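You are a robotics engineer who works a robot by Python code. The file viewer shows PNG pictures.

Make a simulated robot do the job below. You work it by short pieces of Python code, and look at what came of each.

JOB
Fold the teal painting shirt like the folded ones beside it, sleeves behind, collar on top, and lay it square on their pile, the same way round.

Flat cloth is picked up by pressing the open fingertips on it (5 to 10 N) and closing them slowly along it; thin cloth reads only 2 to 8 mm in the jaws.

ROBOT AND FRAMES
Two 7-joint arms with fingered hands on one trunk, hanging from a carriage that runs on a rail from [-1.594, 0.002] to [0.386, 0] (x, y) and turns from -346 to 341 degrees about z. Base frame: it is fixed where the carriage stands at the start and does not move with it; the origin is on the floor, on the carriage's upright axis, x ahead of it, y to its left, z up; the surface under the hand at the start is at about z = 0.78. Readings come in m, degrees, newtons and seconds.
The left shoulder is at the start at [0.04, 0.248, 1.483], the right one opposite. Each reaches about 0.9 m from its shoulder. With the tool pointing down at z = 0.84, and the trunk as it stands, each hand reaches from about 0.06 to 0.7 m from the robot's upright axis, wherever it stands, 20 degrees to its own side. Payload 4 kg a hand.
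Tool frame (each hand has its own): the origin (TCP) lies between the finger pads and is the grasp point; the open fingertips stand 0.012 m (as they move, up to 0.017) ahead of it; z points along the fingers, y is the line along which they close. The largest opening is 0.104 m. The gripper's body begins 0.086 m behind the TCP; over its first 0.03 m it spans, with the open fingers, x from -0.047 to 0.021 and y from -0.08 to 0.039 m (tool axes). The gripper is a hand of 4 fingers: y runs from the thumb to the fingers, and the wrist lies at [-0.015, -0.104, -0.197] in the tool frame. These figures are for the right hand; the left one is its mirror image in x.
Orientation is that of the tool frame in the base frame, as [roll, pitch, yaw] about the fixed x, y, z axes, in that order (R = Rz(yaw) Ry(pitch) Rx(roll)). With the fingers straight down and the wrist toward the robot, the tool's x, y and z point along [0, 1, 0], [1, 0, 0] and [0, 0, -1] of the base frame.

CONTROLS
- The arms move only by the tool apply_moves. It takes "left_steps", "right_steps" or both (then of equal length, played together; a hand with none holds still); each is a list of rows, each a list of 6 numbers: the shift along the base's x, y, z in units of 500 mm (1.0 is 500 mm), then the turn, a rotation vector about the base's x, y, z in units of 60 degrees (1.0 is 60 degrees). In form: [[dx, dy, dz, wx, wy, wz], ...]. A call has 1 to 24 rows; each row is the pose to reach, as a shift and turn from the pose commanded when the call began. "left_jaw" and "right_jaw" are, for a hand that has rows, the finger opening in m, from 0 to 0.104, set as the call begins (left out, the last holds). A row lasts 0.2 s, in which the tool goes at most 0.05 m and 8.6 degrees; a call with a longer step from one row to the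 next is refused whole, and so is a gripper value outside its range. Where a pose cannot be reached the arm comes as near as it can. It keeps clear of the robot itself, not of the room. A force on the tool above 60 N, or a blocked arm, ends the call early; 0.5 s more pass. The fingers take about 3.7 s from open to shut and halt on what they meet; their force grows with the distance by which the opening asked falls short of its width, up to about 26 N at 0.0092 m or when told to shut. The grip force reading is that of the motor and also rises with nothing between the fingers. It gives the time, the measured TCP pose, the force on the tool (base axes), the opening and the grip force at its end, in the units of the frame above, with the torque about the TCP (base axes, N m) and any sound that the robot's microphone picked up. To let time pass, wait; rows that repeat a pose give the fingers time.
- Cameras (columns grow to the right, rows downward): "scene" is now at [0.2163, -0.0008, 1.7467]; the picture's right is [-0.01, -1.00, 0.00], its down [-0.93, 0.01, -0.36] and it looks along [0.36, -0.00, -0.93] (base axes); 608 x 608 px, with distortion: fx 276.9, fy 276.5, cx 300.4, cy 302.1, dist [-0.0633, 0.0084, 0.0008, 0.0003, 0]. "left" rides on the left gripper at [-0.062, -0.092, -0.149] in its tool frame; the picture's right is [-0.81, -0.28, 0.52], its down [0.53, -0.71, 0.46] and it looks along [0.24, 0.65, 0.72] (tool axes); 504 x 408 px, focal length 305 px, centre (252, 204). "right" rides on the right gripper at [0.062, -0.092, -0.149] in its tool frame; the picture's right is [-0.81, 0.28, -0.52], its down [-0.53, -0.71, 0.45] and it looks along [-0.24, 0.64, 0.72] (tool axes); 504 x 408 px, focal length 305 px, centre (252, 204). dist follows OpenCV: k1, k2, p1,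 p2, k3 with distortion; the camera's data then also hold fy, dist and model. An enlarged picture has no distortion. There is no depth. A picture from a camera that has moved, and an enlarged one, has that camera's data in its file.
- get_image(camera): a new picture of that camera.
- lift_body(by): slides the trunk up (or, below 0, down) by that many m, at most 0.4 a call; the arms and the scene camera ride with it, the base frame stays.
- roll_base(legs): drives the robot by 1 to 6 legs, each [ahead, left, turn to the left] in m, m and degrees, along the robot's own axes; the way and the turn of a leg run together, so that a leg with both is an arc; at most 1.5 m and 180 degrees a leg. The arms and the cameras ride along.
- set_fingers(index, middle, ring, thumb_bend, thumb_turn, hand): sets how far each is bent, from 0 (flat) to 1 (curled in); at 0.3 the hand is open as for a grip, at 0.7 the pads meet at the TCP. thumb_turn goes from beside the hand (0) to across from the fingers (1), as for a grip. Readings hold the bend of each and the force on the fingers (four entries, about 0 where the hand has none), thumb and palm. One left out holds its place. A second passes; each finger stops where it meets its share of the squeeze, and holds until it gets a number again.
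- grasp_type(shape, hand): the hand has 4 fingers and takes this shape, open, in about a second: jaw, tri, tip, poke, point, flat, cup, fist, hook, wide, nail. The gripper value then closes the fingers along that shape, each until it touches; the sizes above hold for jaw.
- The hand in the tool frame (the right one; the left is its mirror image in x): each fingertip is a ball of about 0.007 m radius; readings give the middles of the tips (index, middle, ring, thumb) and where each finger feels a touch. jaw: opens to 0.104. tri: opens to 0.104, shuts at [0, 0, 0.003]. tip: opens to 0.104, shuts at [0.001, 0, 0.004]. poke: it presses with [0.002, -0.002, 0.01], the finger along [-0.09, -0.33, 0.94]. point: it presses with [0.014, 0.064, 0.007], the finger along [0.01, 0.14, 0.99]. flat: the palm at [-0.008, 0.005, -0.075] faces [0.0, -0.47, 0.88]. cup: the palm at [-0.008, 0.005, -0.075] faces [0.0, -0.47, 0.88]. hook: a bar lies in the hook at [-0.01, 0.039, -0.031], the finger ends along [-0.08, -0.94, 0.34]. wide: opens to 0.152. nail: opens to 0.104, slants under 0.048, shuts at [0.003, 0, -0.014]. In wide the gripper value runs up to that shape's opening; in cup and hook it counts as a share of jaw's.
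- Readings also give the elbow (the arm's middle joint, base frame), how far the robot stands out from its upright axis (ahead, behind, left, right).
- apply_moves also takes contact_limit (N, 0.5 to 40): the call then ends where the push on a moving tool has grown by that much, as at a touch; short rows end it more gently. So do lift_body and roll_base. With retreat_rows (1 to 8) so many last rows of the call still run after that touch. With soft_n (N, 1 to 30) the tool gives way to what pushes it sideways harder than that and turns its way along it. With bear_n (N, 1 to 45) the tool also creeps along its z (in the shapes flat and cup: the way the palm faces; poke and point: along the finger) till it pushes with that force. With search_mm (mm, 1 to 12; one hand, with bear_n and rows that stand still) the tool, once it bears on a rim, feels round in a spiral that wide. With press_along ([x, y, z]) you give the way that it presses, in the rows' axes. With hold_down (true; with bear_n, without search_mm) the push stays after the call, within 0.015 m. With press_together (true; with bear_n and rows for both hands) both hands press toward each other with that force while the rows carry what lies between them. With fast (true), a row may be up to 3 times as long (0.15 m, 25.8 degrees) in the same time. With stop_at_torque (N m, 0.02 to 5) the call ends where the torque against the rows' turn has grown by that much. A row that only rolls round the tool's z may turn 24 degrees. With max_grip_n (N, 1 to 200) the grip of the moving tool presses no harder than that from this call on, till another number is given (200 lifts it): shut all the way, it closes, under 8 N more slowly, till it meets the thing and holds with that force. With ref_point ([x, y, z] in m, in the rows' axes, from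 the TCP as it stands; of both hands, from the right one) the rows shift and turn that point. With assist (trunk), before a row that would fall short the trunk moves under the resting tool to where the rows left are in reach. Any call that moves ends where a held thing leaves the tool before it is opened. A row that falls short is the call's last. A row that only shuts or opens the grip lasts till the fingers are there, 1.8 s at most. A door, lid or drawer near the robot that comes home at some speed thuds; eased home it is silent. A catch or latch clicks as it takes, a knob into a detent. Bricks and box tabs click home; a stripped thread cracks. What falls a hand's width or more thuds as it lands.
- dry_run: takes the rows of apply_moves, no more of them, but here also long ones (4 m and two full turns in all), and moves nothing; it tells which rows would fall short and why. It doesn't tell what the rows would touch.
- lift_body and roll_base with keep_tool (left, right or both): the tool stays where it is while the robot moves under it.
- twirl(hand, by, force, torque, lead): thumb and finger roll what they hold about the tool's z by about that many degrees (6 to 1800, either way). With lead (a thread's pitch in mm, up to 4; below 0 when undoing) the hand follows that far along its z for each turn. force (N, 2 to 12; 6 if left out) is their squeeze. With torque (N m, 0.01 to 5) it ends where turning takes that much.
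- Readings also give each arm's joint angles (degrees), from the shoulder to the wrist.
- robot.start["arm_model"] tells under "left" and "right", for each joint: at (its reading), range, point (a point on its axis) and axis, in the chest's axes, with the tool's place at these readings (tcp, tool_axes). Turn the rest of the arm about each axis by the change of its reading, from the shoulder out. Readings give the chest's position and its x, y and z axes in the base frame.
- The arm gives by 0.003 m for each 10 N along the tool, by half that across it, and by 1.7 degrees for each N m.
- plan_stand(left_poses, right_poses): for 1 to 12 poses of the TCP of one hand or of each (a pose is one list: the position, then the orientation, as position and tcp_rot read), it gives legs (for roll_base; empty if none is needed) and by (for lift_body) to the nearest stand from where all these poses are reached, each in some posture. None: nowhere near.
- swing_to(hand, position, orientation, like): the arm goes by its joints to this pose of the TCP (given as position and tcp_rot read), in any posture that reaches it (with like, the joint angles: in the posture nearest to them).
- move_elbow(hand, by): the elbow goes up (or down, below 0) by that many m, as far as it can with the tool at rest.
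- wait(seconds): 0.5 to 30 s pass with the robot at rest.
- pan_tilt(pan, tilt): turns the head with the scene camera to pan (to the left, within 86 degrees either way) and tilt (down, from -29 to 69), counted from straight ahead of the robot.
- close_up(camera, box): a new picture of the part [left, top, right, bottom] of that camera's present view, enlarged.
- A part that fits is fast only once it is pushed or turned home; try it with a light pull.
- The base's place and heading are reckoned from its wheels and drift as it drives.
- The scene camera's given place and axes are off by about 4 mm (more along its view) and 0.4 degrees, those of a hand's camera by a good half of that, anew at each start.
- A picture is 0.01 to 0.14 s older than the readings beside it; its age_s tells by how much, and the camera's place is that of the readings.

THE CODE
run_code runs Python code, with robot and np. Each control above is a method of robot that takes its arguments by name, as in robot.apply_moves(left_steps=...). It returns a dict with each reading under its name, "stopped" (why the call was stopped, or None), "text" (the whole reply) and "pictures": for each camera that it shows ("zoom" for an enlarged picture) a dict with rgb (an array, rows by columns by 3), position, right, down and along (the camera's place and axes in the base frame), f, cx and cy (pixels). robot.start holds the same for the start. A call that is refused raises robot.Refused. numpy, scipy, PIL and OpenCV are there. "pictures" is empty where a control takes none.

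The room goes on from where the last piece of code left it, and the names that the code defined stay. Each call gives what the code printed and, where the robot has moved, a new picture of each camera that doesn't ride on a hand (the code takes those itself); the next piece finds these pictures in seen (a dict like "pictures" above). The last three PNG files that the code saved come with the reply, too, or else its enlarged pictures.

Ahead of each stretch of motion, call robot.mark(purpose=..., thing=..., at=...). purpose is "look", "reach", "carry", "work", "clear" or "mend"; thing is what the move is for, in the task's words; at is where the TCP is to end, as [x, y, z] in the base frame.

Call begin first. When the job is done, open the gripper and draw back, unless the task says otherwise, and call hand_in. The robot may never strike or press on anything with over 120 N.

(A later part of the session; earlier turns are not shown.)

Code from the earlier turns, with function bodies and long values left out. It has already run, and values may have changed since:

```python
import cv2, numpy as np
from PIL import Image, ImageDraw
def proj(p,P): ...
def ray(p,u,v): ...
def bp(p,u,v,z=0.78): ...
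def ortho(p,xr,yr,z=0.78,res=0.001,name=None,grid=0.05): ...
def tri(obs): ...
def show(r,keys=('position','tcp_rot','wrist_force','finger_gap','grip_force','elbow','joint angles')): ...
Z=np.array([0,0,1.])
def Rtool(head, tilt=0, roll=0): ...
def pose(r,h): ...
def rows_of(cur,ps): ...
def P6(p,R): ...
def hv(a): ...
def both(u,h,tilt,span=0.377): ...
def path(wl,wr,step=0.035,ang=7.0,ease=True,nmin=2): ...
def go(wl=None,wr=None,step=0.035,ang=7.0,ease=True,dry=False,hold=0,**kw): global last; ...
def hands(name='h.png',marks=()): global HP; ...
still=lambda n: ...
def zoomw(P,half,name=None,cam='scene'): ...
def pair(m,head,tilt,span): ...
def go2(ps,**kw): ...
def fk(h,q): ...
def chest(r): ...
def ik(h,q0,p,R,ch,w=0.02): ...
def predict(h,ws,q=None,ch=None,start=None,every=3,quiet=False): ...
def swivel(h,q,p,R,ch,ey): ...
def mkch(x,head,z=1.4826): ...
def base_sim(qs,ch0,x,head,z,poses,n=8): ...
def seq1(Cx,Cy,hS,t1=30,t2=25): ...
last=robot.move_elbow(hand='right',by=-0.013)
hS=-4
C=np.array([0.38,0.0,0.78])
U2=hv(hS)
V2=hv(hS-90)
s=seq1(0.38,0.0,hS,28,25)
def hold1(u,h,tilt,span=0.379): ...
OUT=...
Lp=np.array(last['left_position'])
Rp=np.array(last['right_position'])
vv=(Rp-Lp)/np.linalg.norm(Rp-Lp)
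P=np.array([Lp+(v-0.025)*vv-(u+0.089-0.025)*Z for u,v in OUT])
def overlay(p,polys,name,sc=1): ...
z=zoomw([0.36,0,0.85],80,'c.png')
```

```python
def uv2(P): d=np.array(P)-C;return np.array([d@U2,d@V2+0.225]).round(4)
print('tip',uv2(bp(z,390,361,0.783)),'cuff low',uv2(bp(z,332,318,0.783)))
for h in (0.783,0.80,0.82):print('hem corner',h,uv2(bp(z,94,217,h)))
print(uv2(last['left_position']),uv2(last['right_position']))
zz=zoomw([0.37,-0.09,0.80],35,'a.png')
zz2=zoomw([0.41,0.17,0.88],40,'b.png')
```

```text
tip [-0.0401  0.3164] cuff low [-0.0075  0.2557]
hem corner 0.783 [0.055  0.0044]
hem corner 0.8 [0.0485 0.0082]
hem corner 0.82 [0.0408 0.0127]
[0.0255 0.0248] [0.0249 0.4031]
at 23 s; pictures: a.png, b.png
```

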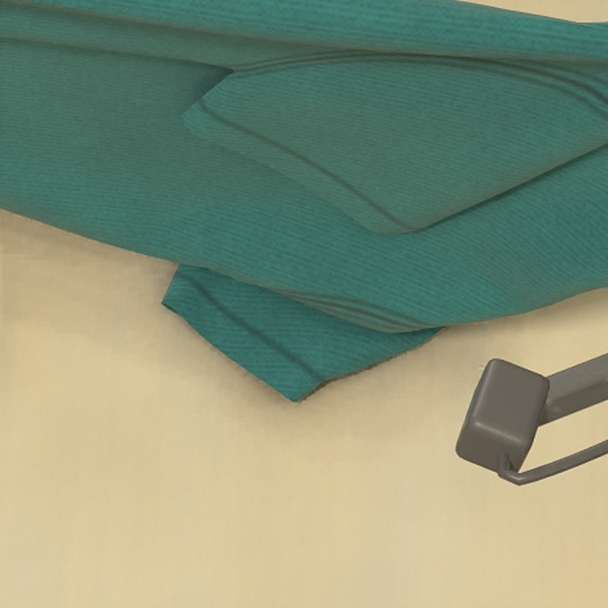

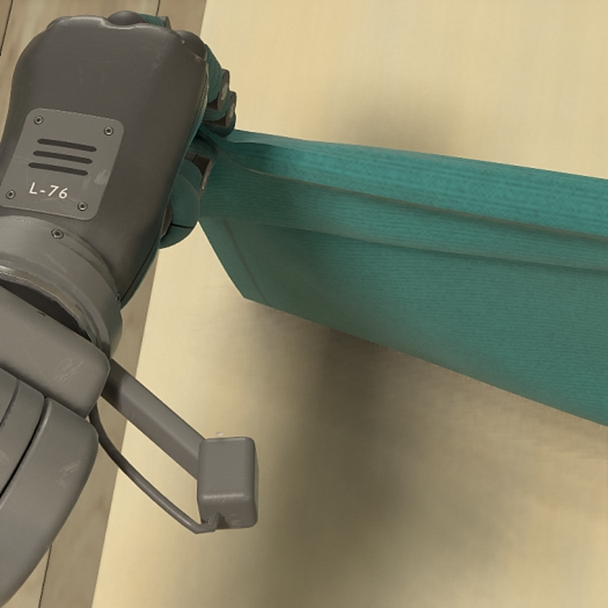

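```python
robot.mark(purpose='work',thing='teal painting shirt',at=[0.49,-0.18,1.024])
last=robot.roll_base(legs=[[0.10,0,0]]);show(last)
z=zoomw([0.46,0,0.85],80,'c.png');zz=zoomw([0.47,-0.09,0.80],35,'a.png')
```

```text
t 24.5 stopped None base [-0.0501, -0.0014, 6.9] out [0.62, 0.09, 0.4, 0.38] chest [-0.0504, 0.0004, 1.4829]
  left {'position': [0.5182, 0.1983, 1.0247], 'tcp_rot': [151.8, 0.4, 86.0], 'wrist_force': [0.1, -0.7, -0.2], 'finger_gap': 0.0, 'grip_force': 26.0, 'elbow': [0.001, 0.3403, 1.172], 'joint angles': [4.5, 17.2, -27.0, 94.9, -12.4, -30.2, 33.6]}
  right {'position': [0.4912, -0.1792, 1.0246], 'tcp_rot': [152.2, 0.1, 86.3], 'wrist_force': [-0.1, 1.7, 0.4], 'finger_gap': 0.0, 'grip_force': 25.8, 'elbow': [-0.021, -0.3132, 1.168], 'joint angles': [-14.2, 13.0, -12.3, 109.1, -32.2, -37.5, 46.9]}
at 25 s; pictures: scene, c.png, a.png
```

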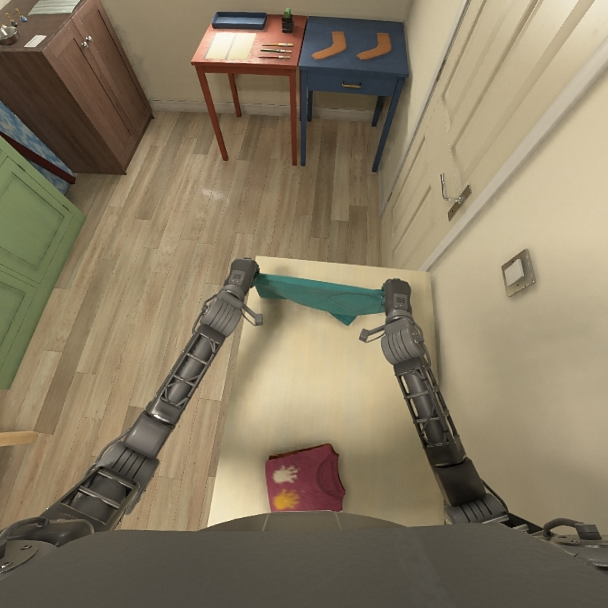

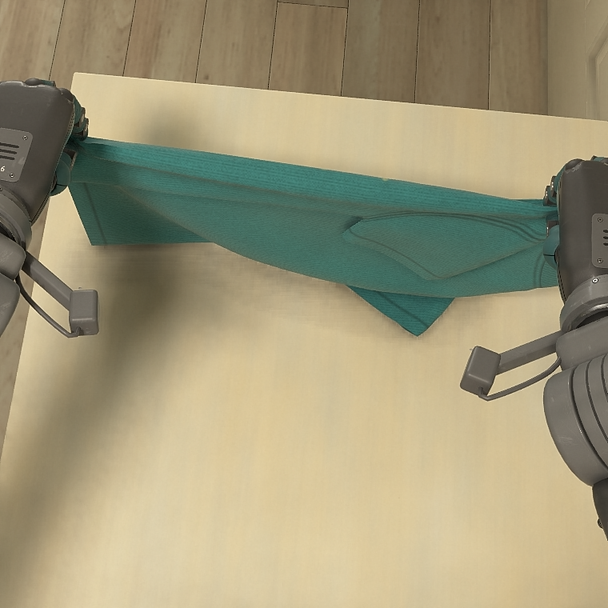

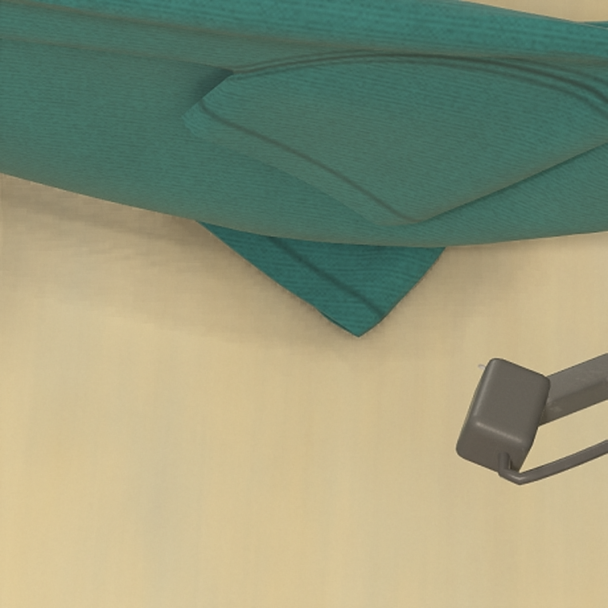

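```python
print('tip',uv2(bp(z,418,335,0.783)),'cuff',uv2(bp(z,350,286,0.783)),'sh',uv2(bp(z,453,298,0.783)))
for h in (0.783,0.80,0.82):print(h,'hem corner',uv2(bp(z,92,244,h)),'edge',uv2(bp(z,213,243,h)))
for h in (0.83,0.86,0.9):print(h,'belly',uv2(bp(z,350,286,h)),uv2(bp(z,453,298,h)))
print(uv2(last['left_position']),uv2(last['right_position']))
hands()
```

```text
tip [0.0927 0.3325] cuff [0.1306 0.261 ] sh [0.1362 0.3619]
0.783 hem corner [0.1288 0.0013] edge [0.1513 0.12  ]
0.8 hem corner [0.1227 0.0051] edge [0.1448 0.1217]
0.82 hem corner [0.1155 0.0095] edge [0.1372 0.1236]
0.83 belly [0.1137 0.2587] [0.119  0.3547]
0.86 belly [0.1028 0.2572] [0.108  0.3501]
0.9 belly [0.0884 0.2553] [0.0933 0.3439]
[0.124  0.0175] [0.1234 0.396 ]
at 26 s; pictures: h.png
```

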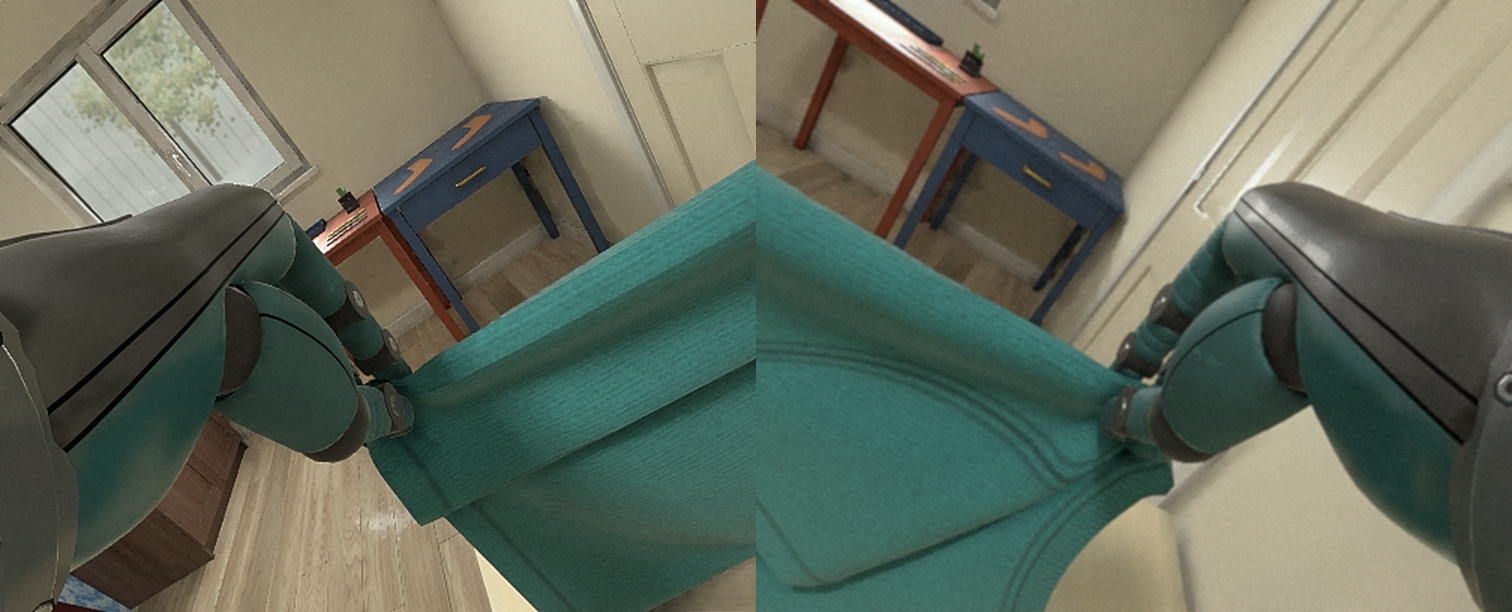

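```python
C=C+0.007*(-V2)   # follow the present hand line
print(uv2(last['left_position']),uv2(last['right_position']))
for bx in (0.0,0.02,0.05):
    ch=mkch(bx,6.9);du=bx+0.0504
    st=hold1(0.124+du,0.245,28)
    s=[hold1(0.272,0.15,30),hold1(0.11,0.02,25)]
    print(bx,predict('left',[k[0] for k in s],ch=ch,start=st[0],every=2),predict('right',[k[1] for k in s],ch=ch,start=st[1],quiet=True))
```

```text
[0.124  0.0245] [0.1234 0.403 ]
[0.64  0.19  0.976] elbow [0.12  0.297 1.179] wr [0.504 0.215 1.075] [ 16.   8. -26.  70. -18. -18.  34.] 0.0
[0.666 0.189 0.929] elbow [0.158 0.251 1.192] wr [0.529 0.213 1.026] [ 22.  -2. -15.  49. -27.  -4.  32.] 0.0
[0.649 0.19  0.884] elbow [0.168 0.232 1.198] wr [0.515 0.214 0.985] [ 23.  -6.  -5.  39. -32.   3.  27.] 0.0
[0.597 0.193 0.841] elbow [0.135 0.229 1.182] wr [0.466 0.217 0.946] [ 17.  -6.  -3.  41. -32.   6.  25.] 0.0
[0.504 0.2   0.8  ] elbow [0.057 0.23  1.161] wr [0.376 0.224 0.909] [  2.  -4.  -4.  52. -32.   8.  25.] 0.0
0.0 (array([  2.37901421,  -4.36098702,  -3.8123737 ,  52.33364428,
       -32.35181522,   7.6809467 ,  25.1629377 ]), np.float64(0.229), np.float64(0.0)) (array([ -6.61490175, -23.        ,  30.06928037,  67.22888918,
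       -60.72512627,  13.37602362,  34.50302946]), np.float64(-0.302), np.float64(0.0))
[0.648 0.19  0.972] elbow [0.128 0.297 1.175] wr [0.512 0.214 1.071] [ 14.   8. -25.  72. -19. -18.  35.] 0.0
[0.666 0.189 0.923] elbow [0.157 0.256 1.182] wr [0.529 0.213 1.021] [ 18.  -0. -16.  55. -27.  -6.  33.] 0.0
[0.646 0.19  0.879] elbow [0.16  0.237 1.184] wr [0.512 0.214 0.98 ] [ 18.  -5.  -8.  46. -32.   1.  29.] 0.0
[0.594 0.194 0.837] elbow [0.127 0.231 1.172] wr [0.463 0.218 0.943] [ 11.  -5.  -5.  48. -33.   5.  27.] 0.0
[0.504 0.2   0.8  ] elbow [0.055 0.23  1.158] wr [0.376 0.224 0.909] [ -1.  -4.  -4.  57. -33.   7.  26.] 0.0
0.02 (array([ -1.49135222,  -3.78132483,  -4.4602173 ,  56.7424072 ,
       -33.200948  ,   7.17633634,  26.48304577]), np.float64(0.23), np.float64(0.0)) (array([ -14.126818  ,    4.33123422,  -11.76597497,   69.78306089,
       -102.10560444,  -20.32951884,  115.50360709]), np.float64(-0.303), np.float64(0.0001))
[0.66  0.189 0.96 ] elbow [0.141 0.292 1.169] wr [0.524 0.213 1.058] [ 10.   8. -24.  74. -21. -17.  35.] 0.0
[0.662 0.189 0.905] elbow [0.156 0.255 1.171] wr [0.526 0.213 1.004] [ 12.   0. -16.  59. -29.  -5.  33.] 0.0
[0.627 0.191 0.858] elbow [0.144 0.238 1.168] wr [0.494 0.216 0.961] [  9.  -3.  -9.  54. -32.   1.  30.] 0.0
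[0.555 0.196 0.817] elbow [0.093 0.232 1.159] wr [0.425 0.22  0.924] [ -0.  -3.  -6.  58. -34.   5.  28.] 0.0
[0.504 0.2   0.8  ] elbow [0.054 0.23  1.157] wr [0.376 0.224 0.909] [ -7.  -3.  -5.  62. -34.   7.  27.] 0.0
0.05 (array([ -6.86934281,  -3.12721146,  -4.90733214,  62.33692923,
       -33.81916061,   7.01840954,  27.35346653]), np.float64(0.23), np.float64(0.0)) (array([ -18.31528543,    5.49777101,  -13.39641571,   73.10638134,
       -102.76881466,  -22.31545157,  117.12766489]), np.float64(-0.301), np.float64(0.0001))
at 26 s; pictures: none, as the robot has not moved
```

```python
robot.mark(purpose='work',thing='teal painting shirt',at=[float(x) for x in hold1(0.275,0.15,30)[1][0]])
last=robot.roll_base(legs=[[0.075,0,0]],keep_tool='both');show(last)
s=[hold1(0.19,0.228,28),hold1(0.275,0.15,30)]
print(go2(s,step=0.02,dry=True))
go2(s,step=0.02)
z=zoomw([0.58,0,0.80],70,'c.png');ortho(z,(0.35,0.76),(-0.3,0.3),z=0.784,res=0.0006,name='o.png');hands()
```

```text
t 28.3 stopped None base [0.0266, -0.002, 6.8] out [0.54, 0.15, 0.42, 0.36] chest [0.0242, -0.0, 1.4831]
  left {'position': [0.5183, 0.1986, 1.0243], 'tcp_rot': [151.9, 0.4, 86.0], 'wrist_force': [-0.1, -0.5, -0.2], 'finger_gap': 0.0, 'grip_force': 26.2, 'elbow': [0.0031, 0.3449, 1.1718], 'joint angles': [-8.7, 19.6, -24.0, 107.4, -16.6, -30.4, 34.6]}
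  right {'position': [0.4911, -0.1789, 1.0247], 'tcp_rot': [152.2, 0.0, 86.2], 'wrist_force': [0.1, 1.3, 0.4], 'finger_gap': 0.0, 'grip_force': 26.0, 'elbow': [-0.0211, -0.31, 1.1861], 'joint angles': [-27.7, 10.5, -11.1, 118.6, -39.2, -34.8, 49.1]}
every row is in reach
left fingertips at the last pose, as now bent (base frame): [[0.675, 0.182, 0.929], [0.672, 0.201, 0.929], [0.67, 0.215, 0.929], [0.663, 0.188, 0.924]]
right fingertips at the last pose, as now bent (base frame): [[0.648, -0.184, 0.928], [0.645, -0.203, 0.929], [0.64, -0.217, 0.93], [0.636, -0.189, 0.923]]
t 32.0 stopped None base [0.0266, -0.002, 6.8] out [0.69, 0.09, 0.31, 0.38] chest [0.0244, -0.0001, 1.4828]
  left {'position': [0.6683, 0.1885, 0.9309], 'tcp_rot': [150.0, 0.0, 85.9], 'wrist_force': [-0.1, -0.7, -0.2], 'finger_gap': 0.0, 'grip_force': 26.1, 'elbow': [0.1561, 0.261, 1.1809], 'joint angles': [17.0, 0.9, -18.2, 57.1, -26.8, -7.3, 34.6]}
  right {'position': [0.6425, -0.1891, 0.9302], 'tcp_rot': [150.3, 0.0, 85.9], 'wrist_force': [0.0, 1.6, 0.5], 'finger_gap': 0.0, 'grip_force': 26.3, 'elbow': [0.137, -0.297, 1.1637], 'joint angles': [1.1, 12.2, -15.7, 77.8, -51.7, -24.3, 71.9]}
at 32 s; pictures: scene, c.png, o.png, h.png
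```

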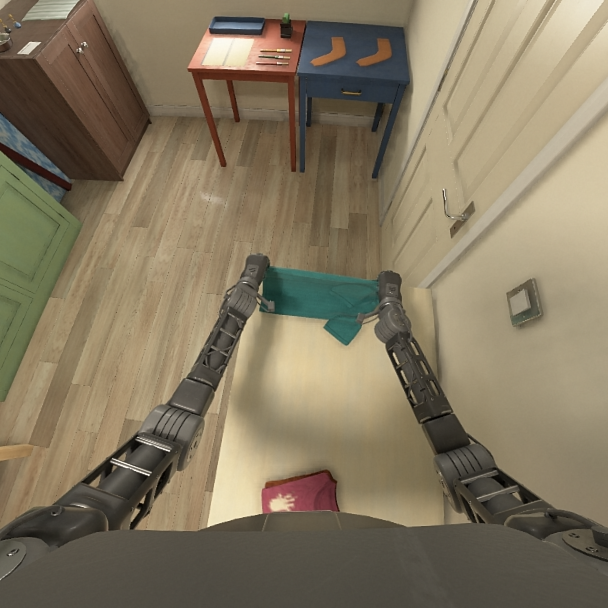

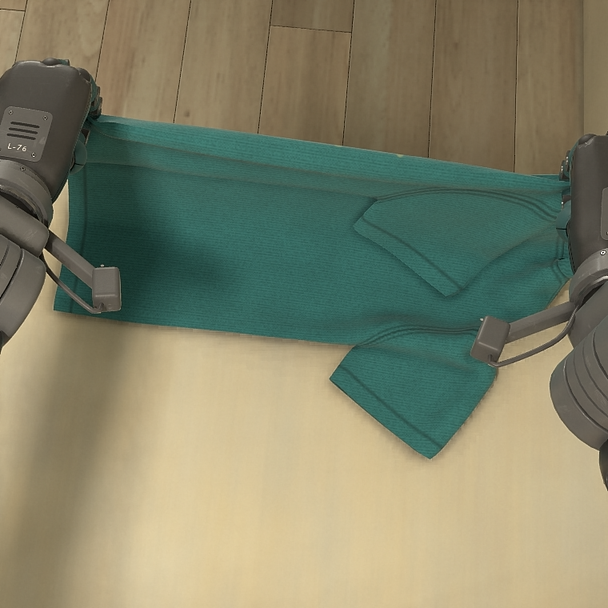

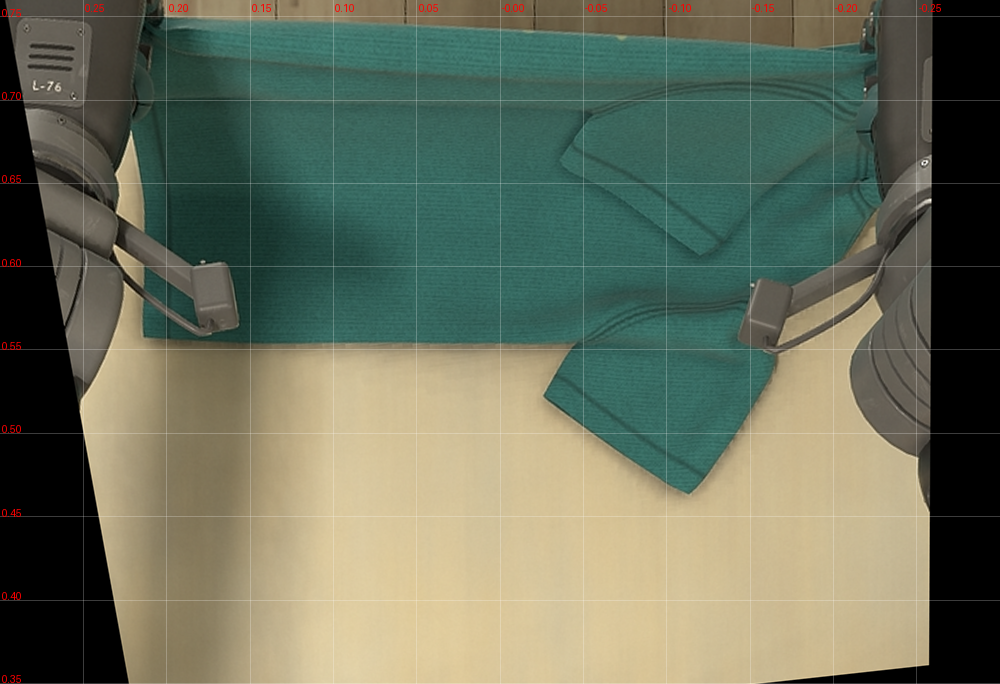

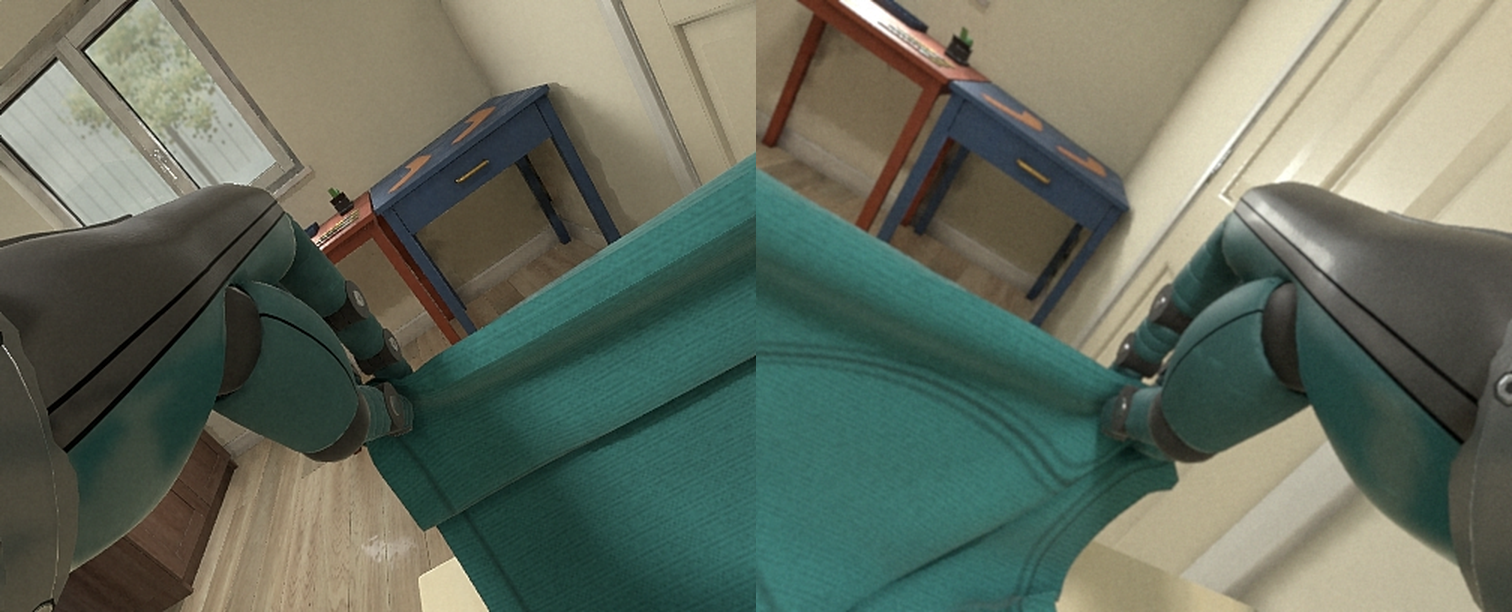

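```python
xc=0.633
def hold2(d,h,tilt,head=-0.5,span=0.379): return pair([xc+d,0.0,0.78+h],head,tilt,span)
s=[hold2(-0.03,0.136,30,-2),hold2(-0.075,0.085,30)]
print(go2(s,step=0.018,dry=True)[:60])
robot.mark(purpose='work',thing='teal painting shirt',at=[float(x) for x in hold2(-0.155,0.02,28)[1][0]])
go2(s,step=0.018)
z=zoomw([0.56,0,0.80],70,'c.png');ortho(z,(0.35,0.76),(-0.3,0.3),z=0.786,res=0.0006,name='o.png');hands()
```

```text
every row is in reach
left fingertips at the last pose, as n
t 34.9 stopped None base [0.0267, -0.002, 6.8] out [0.58, 0.09, 0.31, 0.38] chest [0.0245, -0.0001, 1.483]
  left {'position': [0.5593, 0.189, 0.8648], 'tcp_rot': [150.0, 0.3, 89.6], 'wrist_force': [0.0, -1.0, -0.4], 'finger_gap': 0.0, 'grip_force': 25.6, 'elbow': [0.0661, 0.2062, 1.1619], 'joint angles': [-0.8, -8.5, -2.0, 64.8, -38.0, 2.8, 28.2]}
  right {'position': [0.5563, -0.1902, 0.8651], 'tcp_rot': [149.9, -0.1, 89.3], 'wrist_force': [0.2, 1.6, 0.8], 'finger_gap': 0.0, 'grip_force': 26.6, 'elbow': [0.0812, -0.3061, 1.1639], 'joint angles': [-9.0, 12.6, -16.4, 76.1, -83.7, -19.7, 103.1]}
at 35 s; pictures: scene, c.png, o.png, h.png
```

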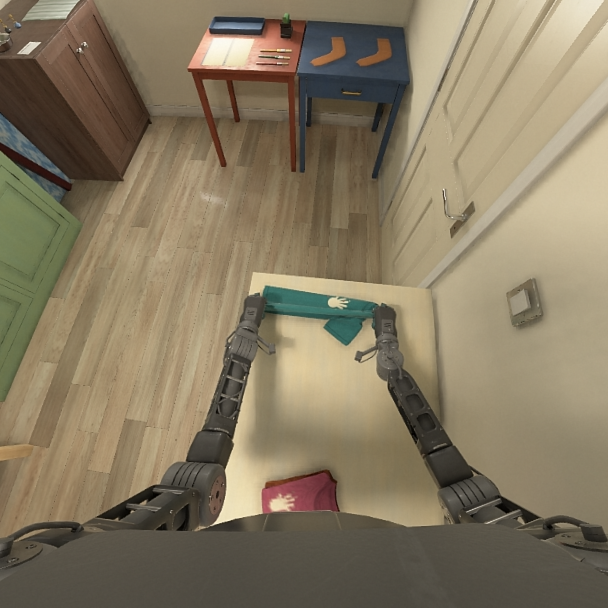

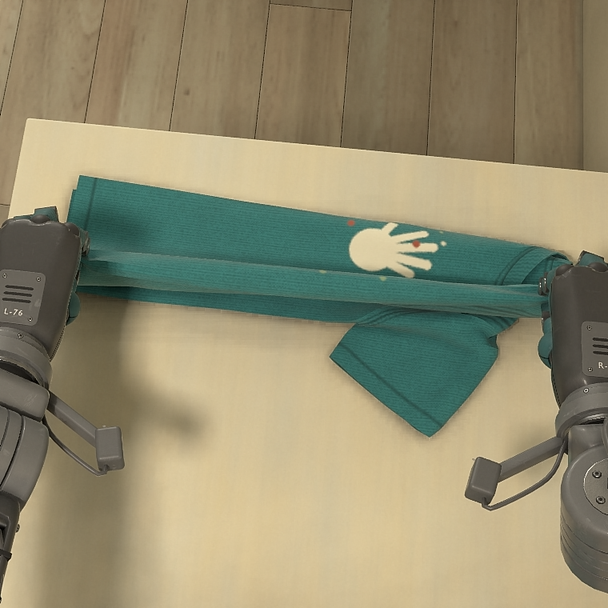

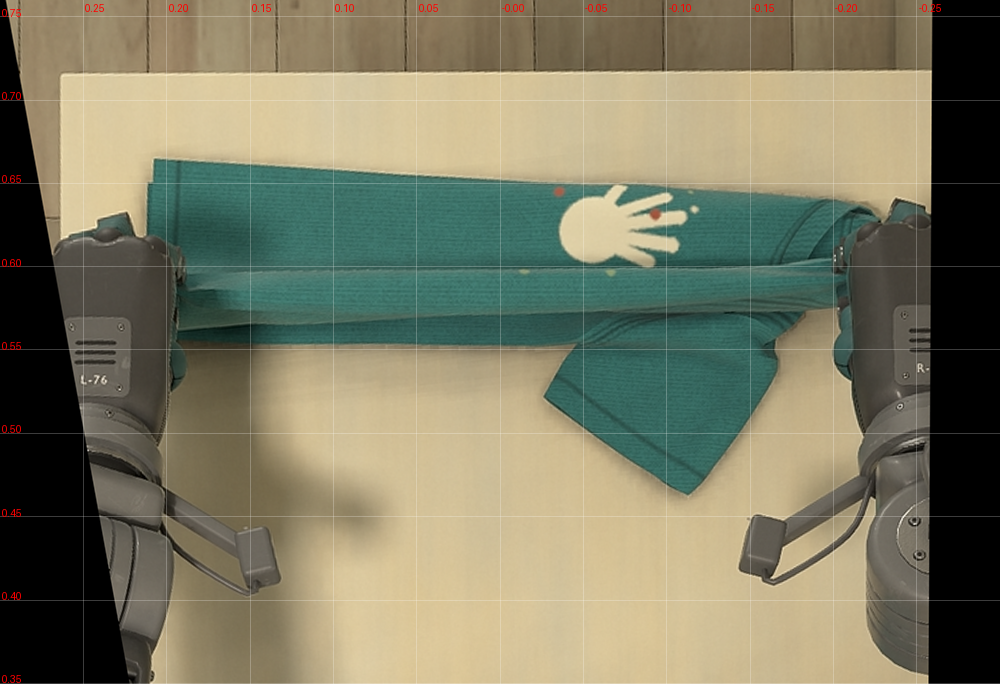

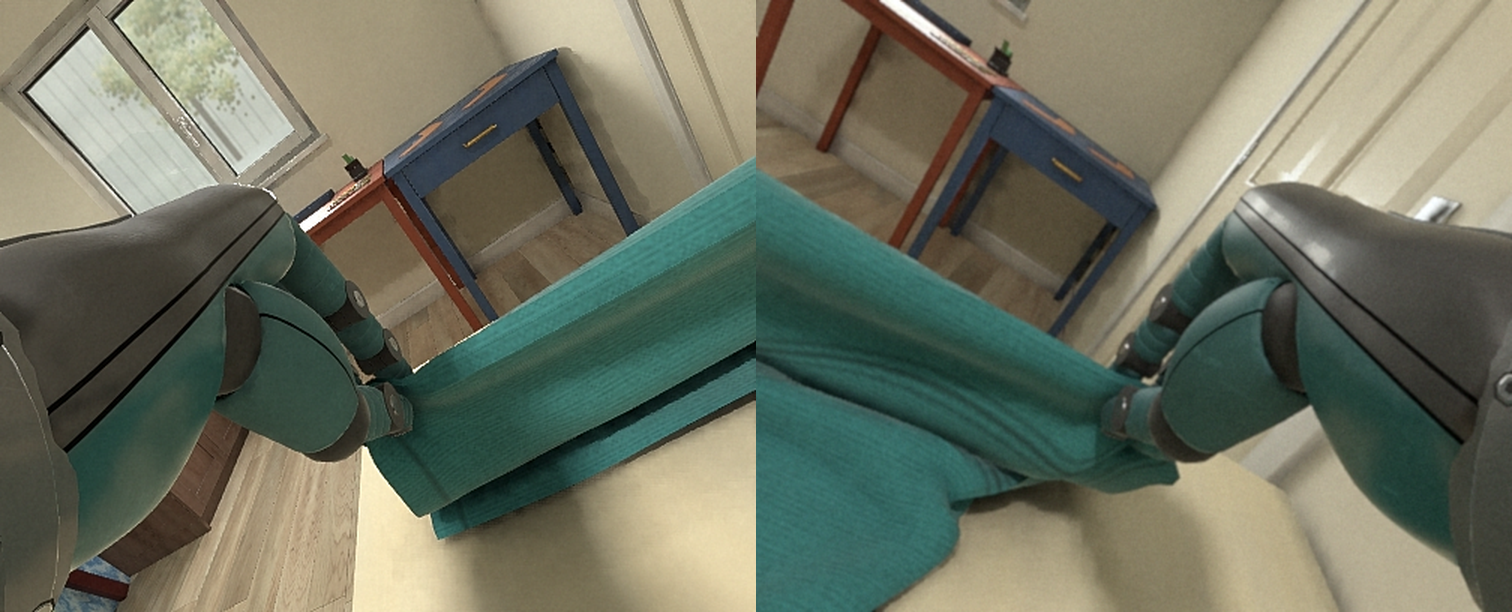

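```python
s=[hold2(-0.105,0.055,30),hold2(-0.14,0.032,29),hold2(-0.168,0.024,28)]
print(go2(s,step=0.016,dry=True)[:60])
go2(s,step=0.016)
z=zoomw([0.54,0,0.80],70,'c.png');ortho(z,(0.35,0.76),(-0.3,0.3),z=0.79,res=0.0006,name='o.png');hands()
```

```text
every row is in reach
left fingertips at the last pose, as n
t 37.7 stopped None base [0.0267, -0.002, 6.8] out [0.49, 0.09, 0.31, 0.4] chest [0.0246, -0.0001, 1.483]
  left {'position': [0.467, 0.1898, 0.8041], 'tcp_rot': [151.7, -0.2, 89.6], 'wrist_force': [0.1, -0.8, 0.1], 'finger_gap': 0.0, 'grip_force': 25.7, 'elbow': [0.0161, 0.2101, 1.1599], 'joint angles': [-9.5, -6.5, -3.1, 62.8, -9.5, 11.4, 0.6]}
  right {'position': [0.4636, -0.1893, 0.8048], 'tcp_rot': [151.5, 0.2, 89.8], 'wrist_force': [0.1, 2.1, 1.1], 'finger_gap': 0.0, 'grip_force': 26.2, 'elbow': [0.0532, -0.3272, 1.171], 'joint angles': [-14.4, 16.5, -26.0, 71.3, -99.5, -29.2, 125.8]}
at 38 s; pictures: scene, c.png, o.png, h.png
```

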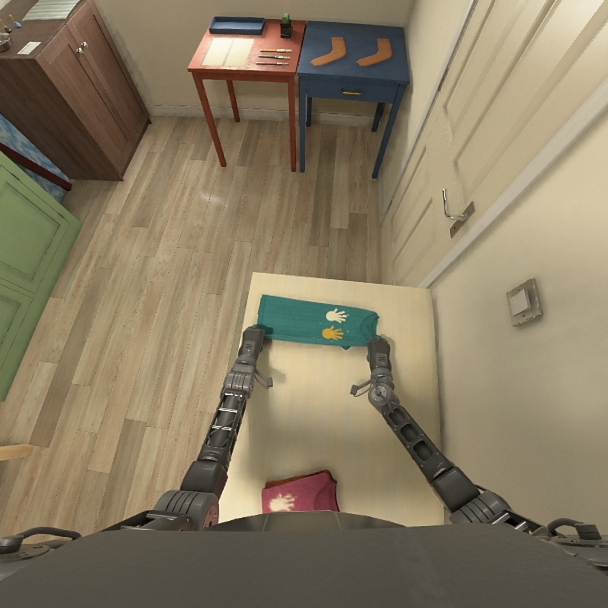

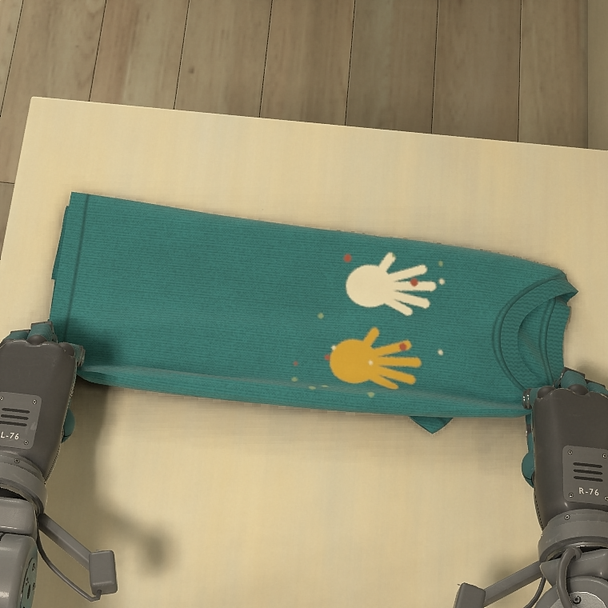

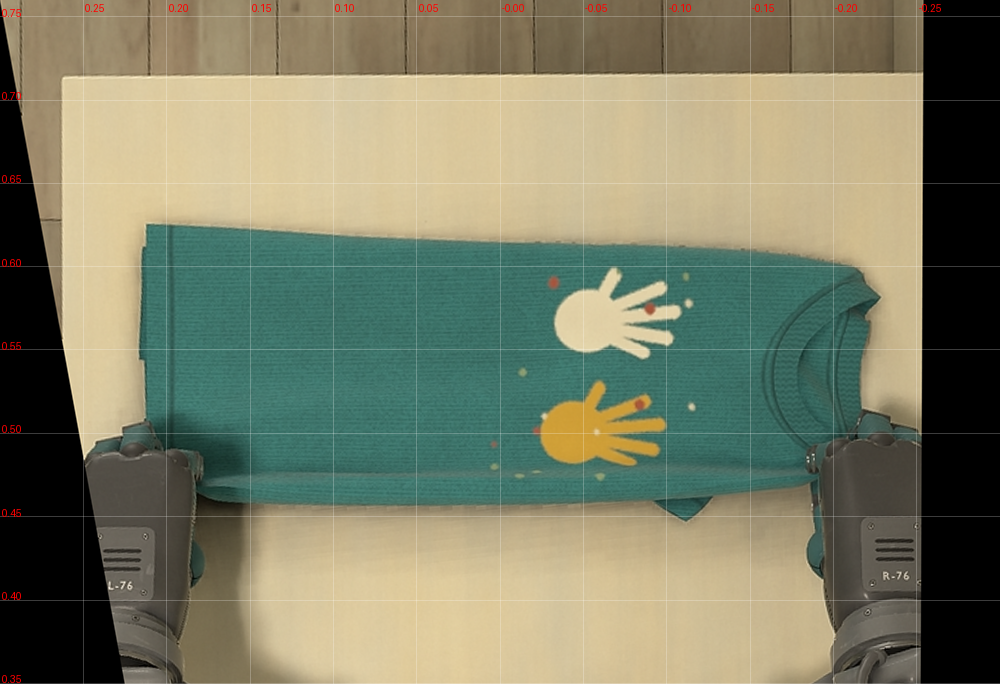

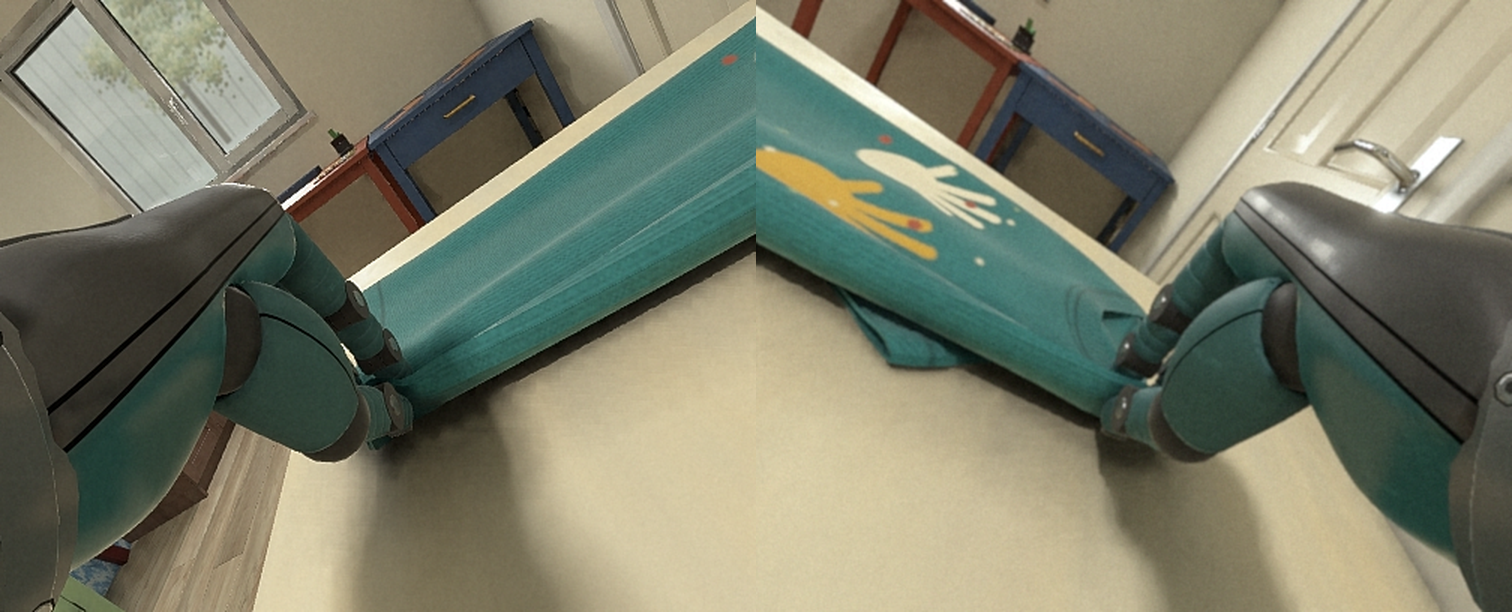

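```python
robot.mark(purpose='clear',thing='teal painting shirt',at=[0.42,-0.17,0.89])
cl,cr=pose(last,'left'),pose(last,'right')
offs=[(0,0.001),(-0.001,0.002),(-0.002,0.003),(-0.003,0.004),(-0.005,0.005),(-0.012,0.009),(-0.022,0.016),(-0.032,0.03),(-0.04,0.05),(-0.044,0.07),(-0.045,0.082)]
rows=[[dx/0.5,0,dz/0.5,0,0,0] for dx,dz in offs]
last=robot.apply_moves(left_steps=rows,right_steps=rows,left_jaw=0.03,right_jaw=0.03);show(last)
z=zoomw([0.54,0,0.80],70,'c.png');ortho(z,(0.35,0.76),(-0.3,0.3),z=0.79,res=0.0006,name='o.png');hands()
```

```text
t 40.5 stopped None base [0.0267, -0.002, 6.8] out [0.46, 0.17, 0.31, 0.4] chest [0.0245, -0.0001, 1.4834]
  left {'position': [0.4217, 0.19, 0.8856], 'tcp_rot': [151.8, -0.3, 89.7], 'wrist_force': [-0.1, 0.0, -0.3], 'finger_gap': 0.0313, 'grip_force': 0.1, 'elbow': [-0.0741, 0.2102, 1.1781], 'joint angles': [-25.5, -4.3, -6.6, 91.3, 2.5, -1.2, -10.2]}
  right {'position': [0.4188, -0.1899, 0.8868], 'tcp_rot': [151.7, 0.2, 89.8], 'wrist_force': [-0.1, 0.7, 0.7], 'finger_gap': 0.0325, 'grip_force': 0.0, 'elbow': [-0.0332, -0.3391, 1.1993], 'joint angles': [-31.3, 16.0, -16.8, 97.1, -84.8, -24.9, 101.8]}
at 40 s; pictures: scene, c.png, o.png, h.png
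```

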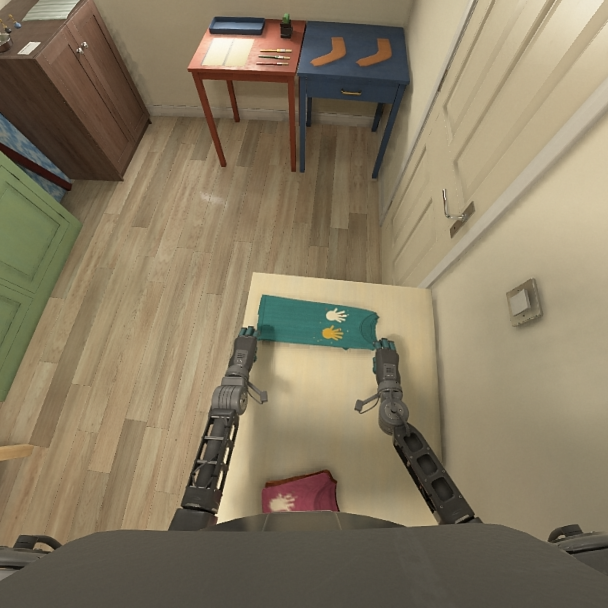

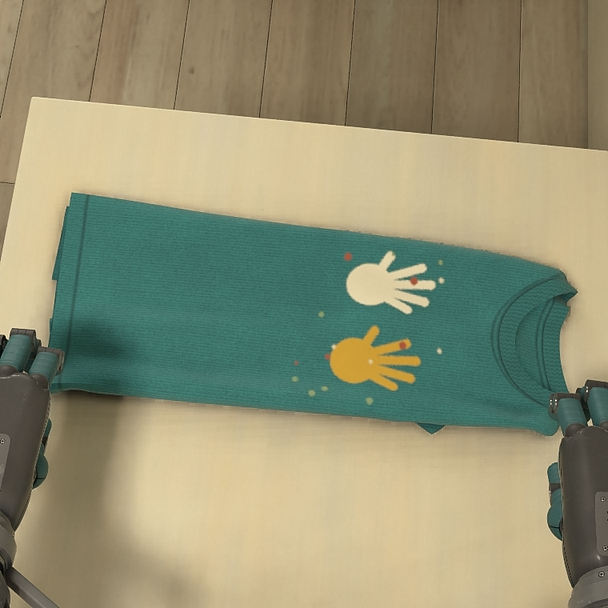

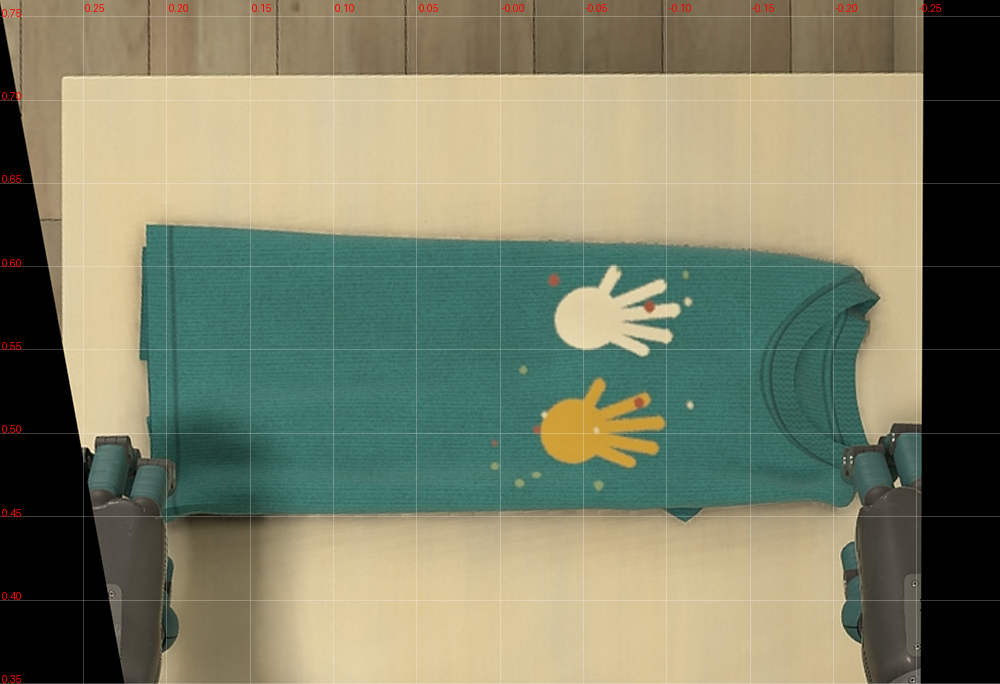

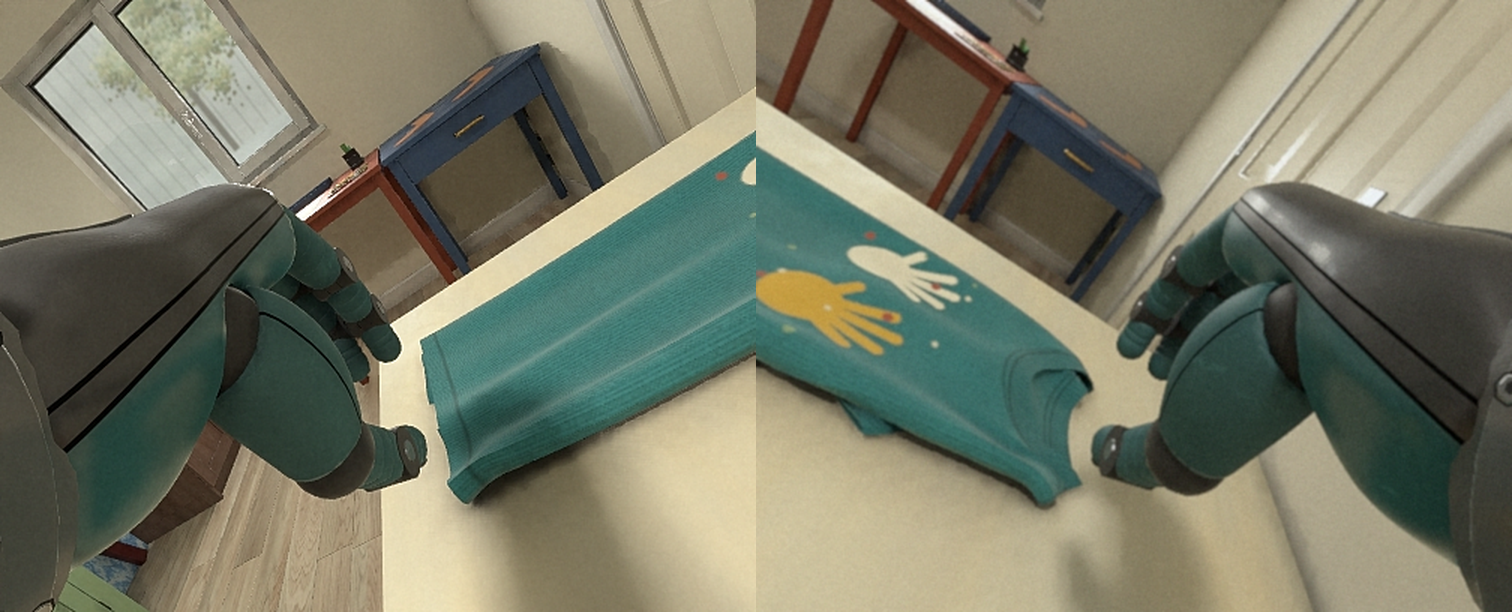

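```python
zs=z
a=zoomw([0.49,0.2,0.79],90,cam='left');b=zoomw([0.49,-0.18,0.79],100,cam='right')
Image.fromarray(a['rgb']).resize((a['rgb'].shape[1]*2,a['rgb'].shape[0]*2),Image.LANCZOS).save('a.png')
Image.fromarray(b['rgb']).resize((b['rgb'].shape[1]*2,b['rgb'].shape[0]*2),Image.LANCZOS).save('b.png')
c=zoomw([0.53,-0.17,0.79],25,'c.png')
pr=HP['right'];pl=HP['left']
def hp(u,v): return ((u%756)+.5)/1.5-.5,(v+.5)/1.5-.5
print('red',tri([(zs,347,257),(pr,*hp(870,236))]),tri([(zs,347,257),(pl,*hp(721,176))]),'white dot',tri([(zs,439,351),(pr,*hp(935,345))]),'hem far',tri([(zs,71,193),(pl,*hp(420,338))]),'collar far',tri([(zs,578,292),(pr,*hp(1092,390))]))
```

```text
red [ 0.59054013 -0.02966743  0.7894377 ] [ 0.58806366 -0.03185112  0.79790968] white dot [ 0.51662093 -0.11201001  0.78928023] hem far [0.62113459 0.21025394 0.79854586] collar far [ 0.58707495 -0.23150289  0.77388704]
at 40 s; pictures: a.png, b.png, c.png
```

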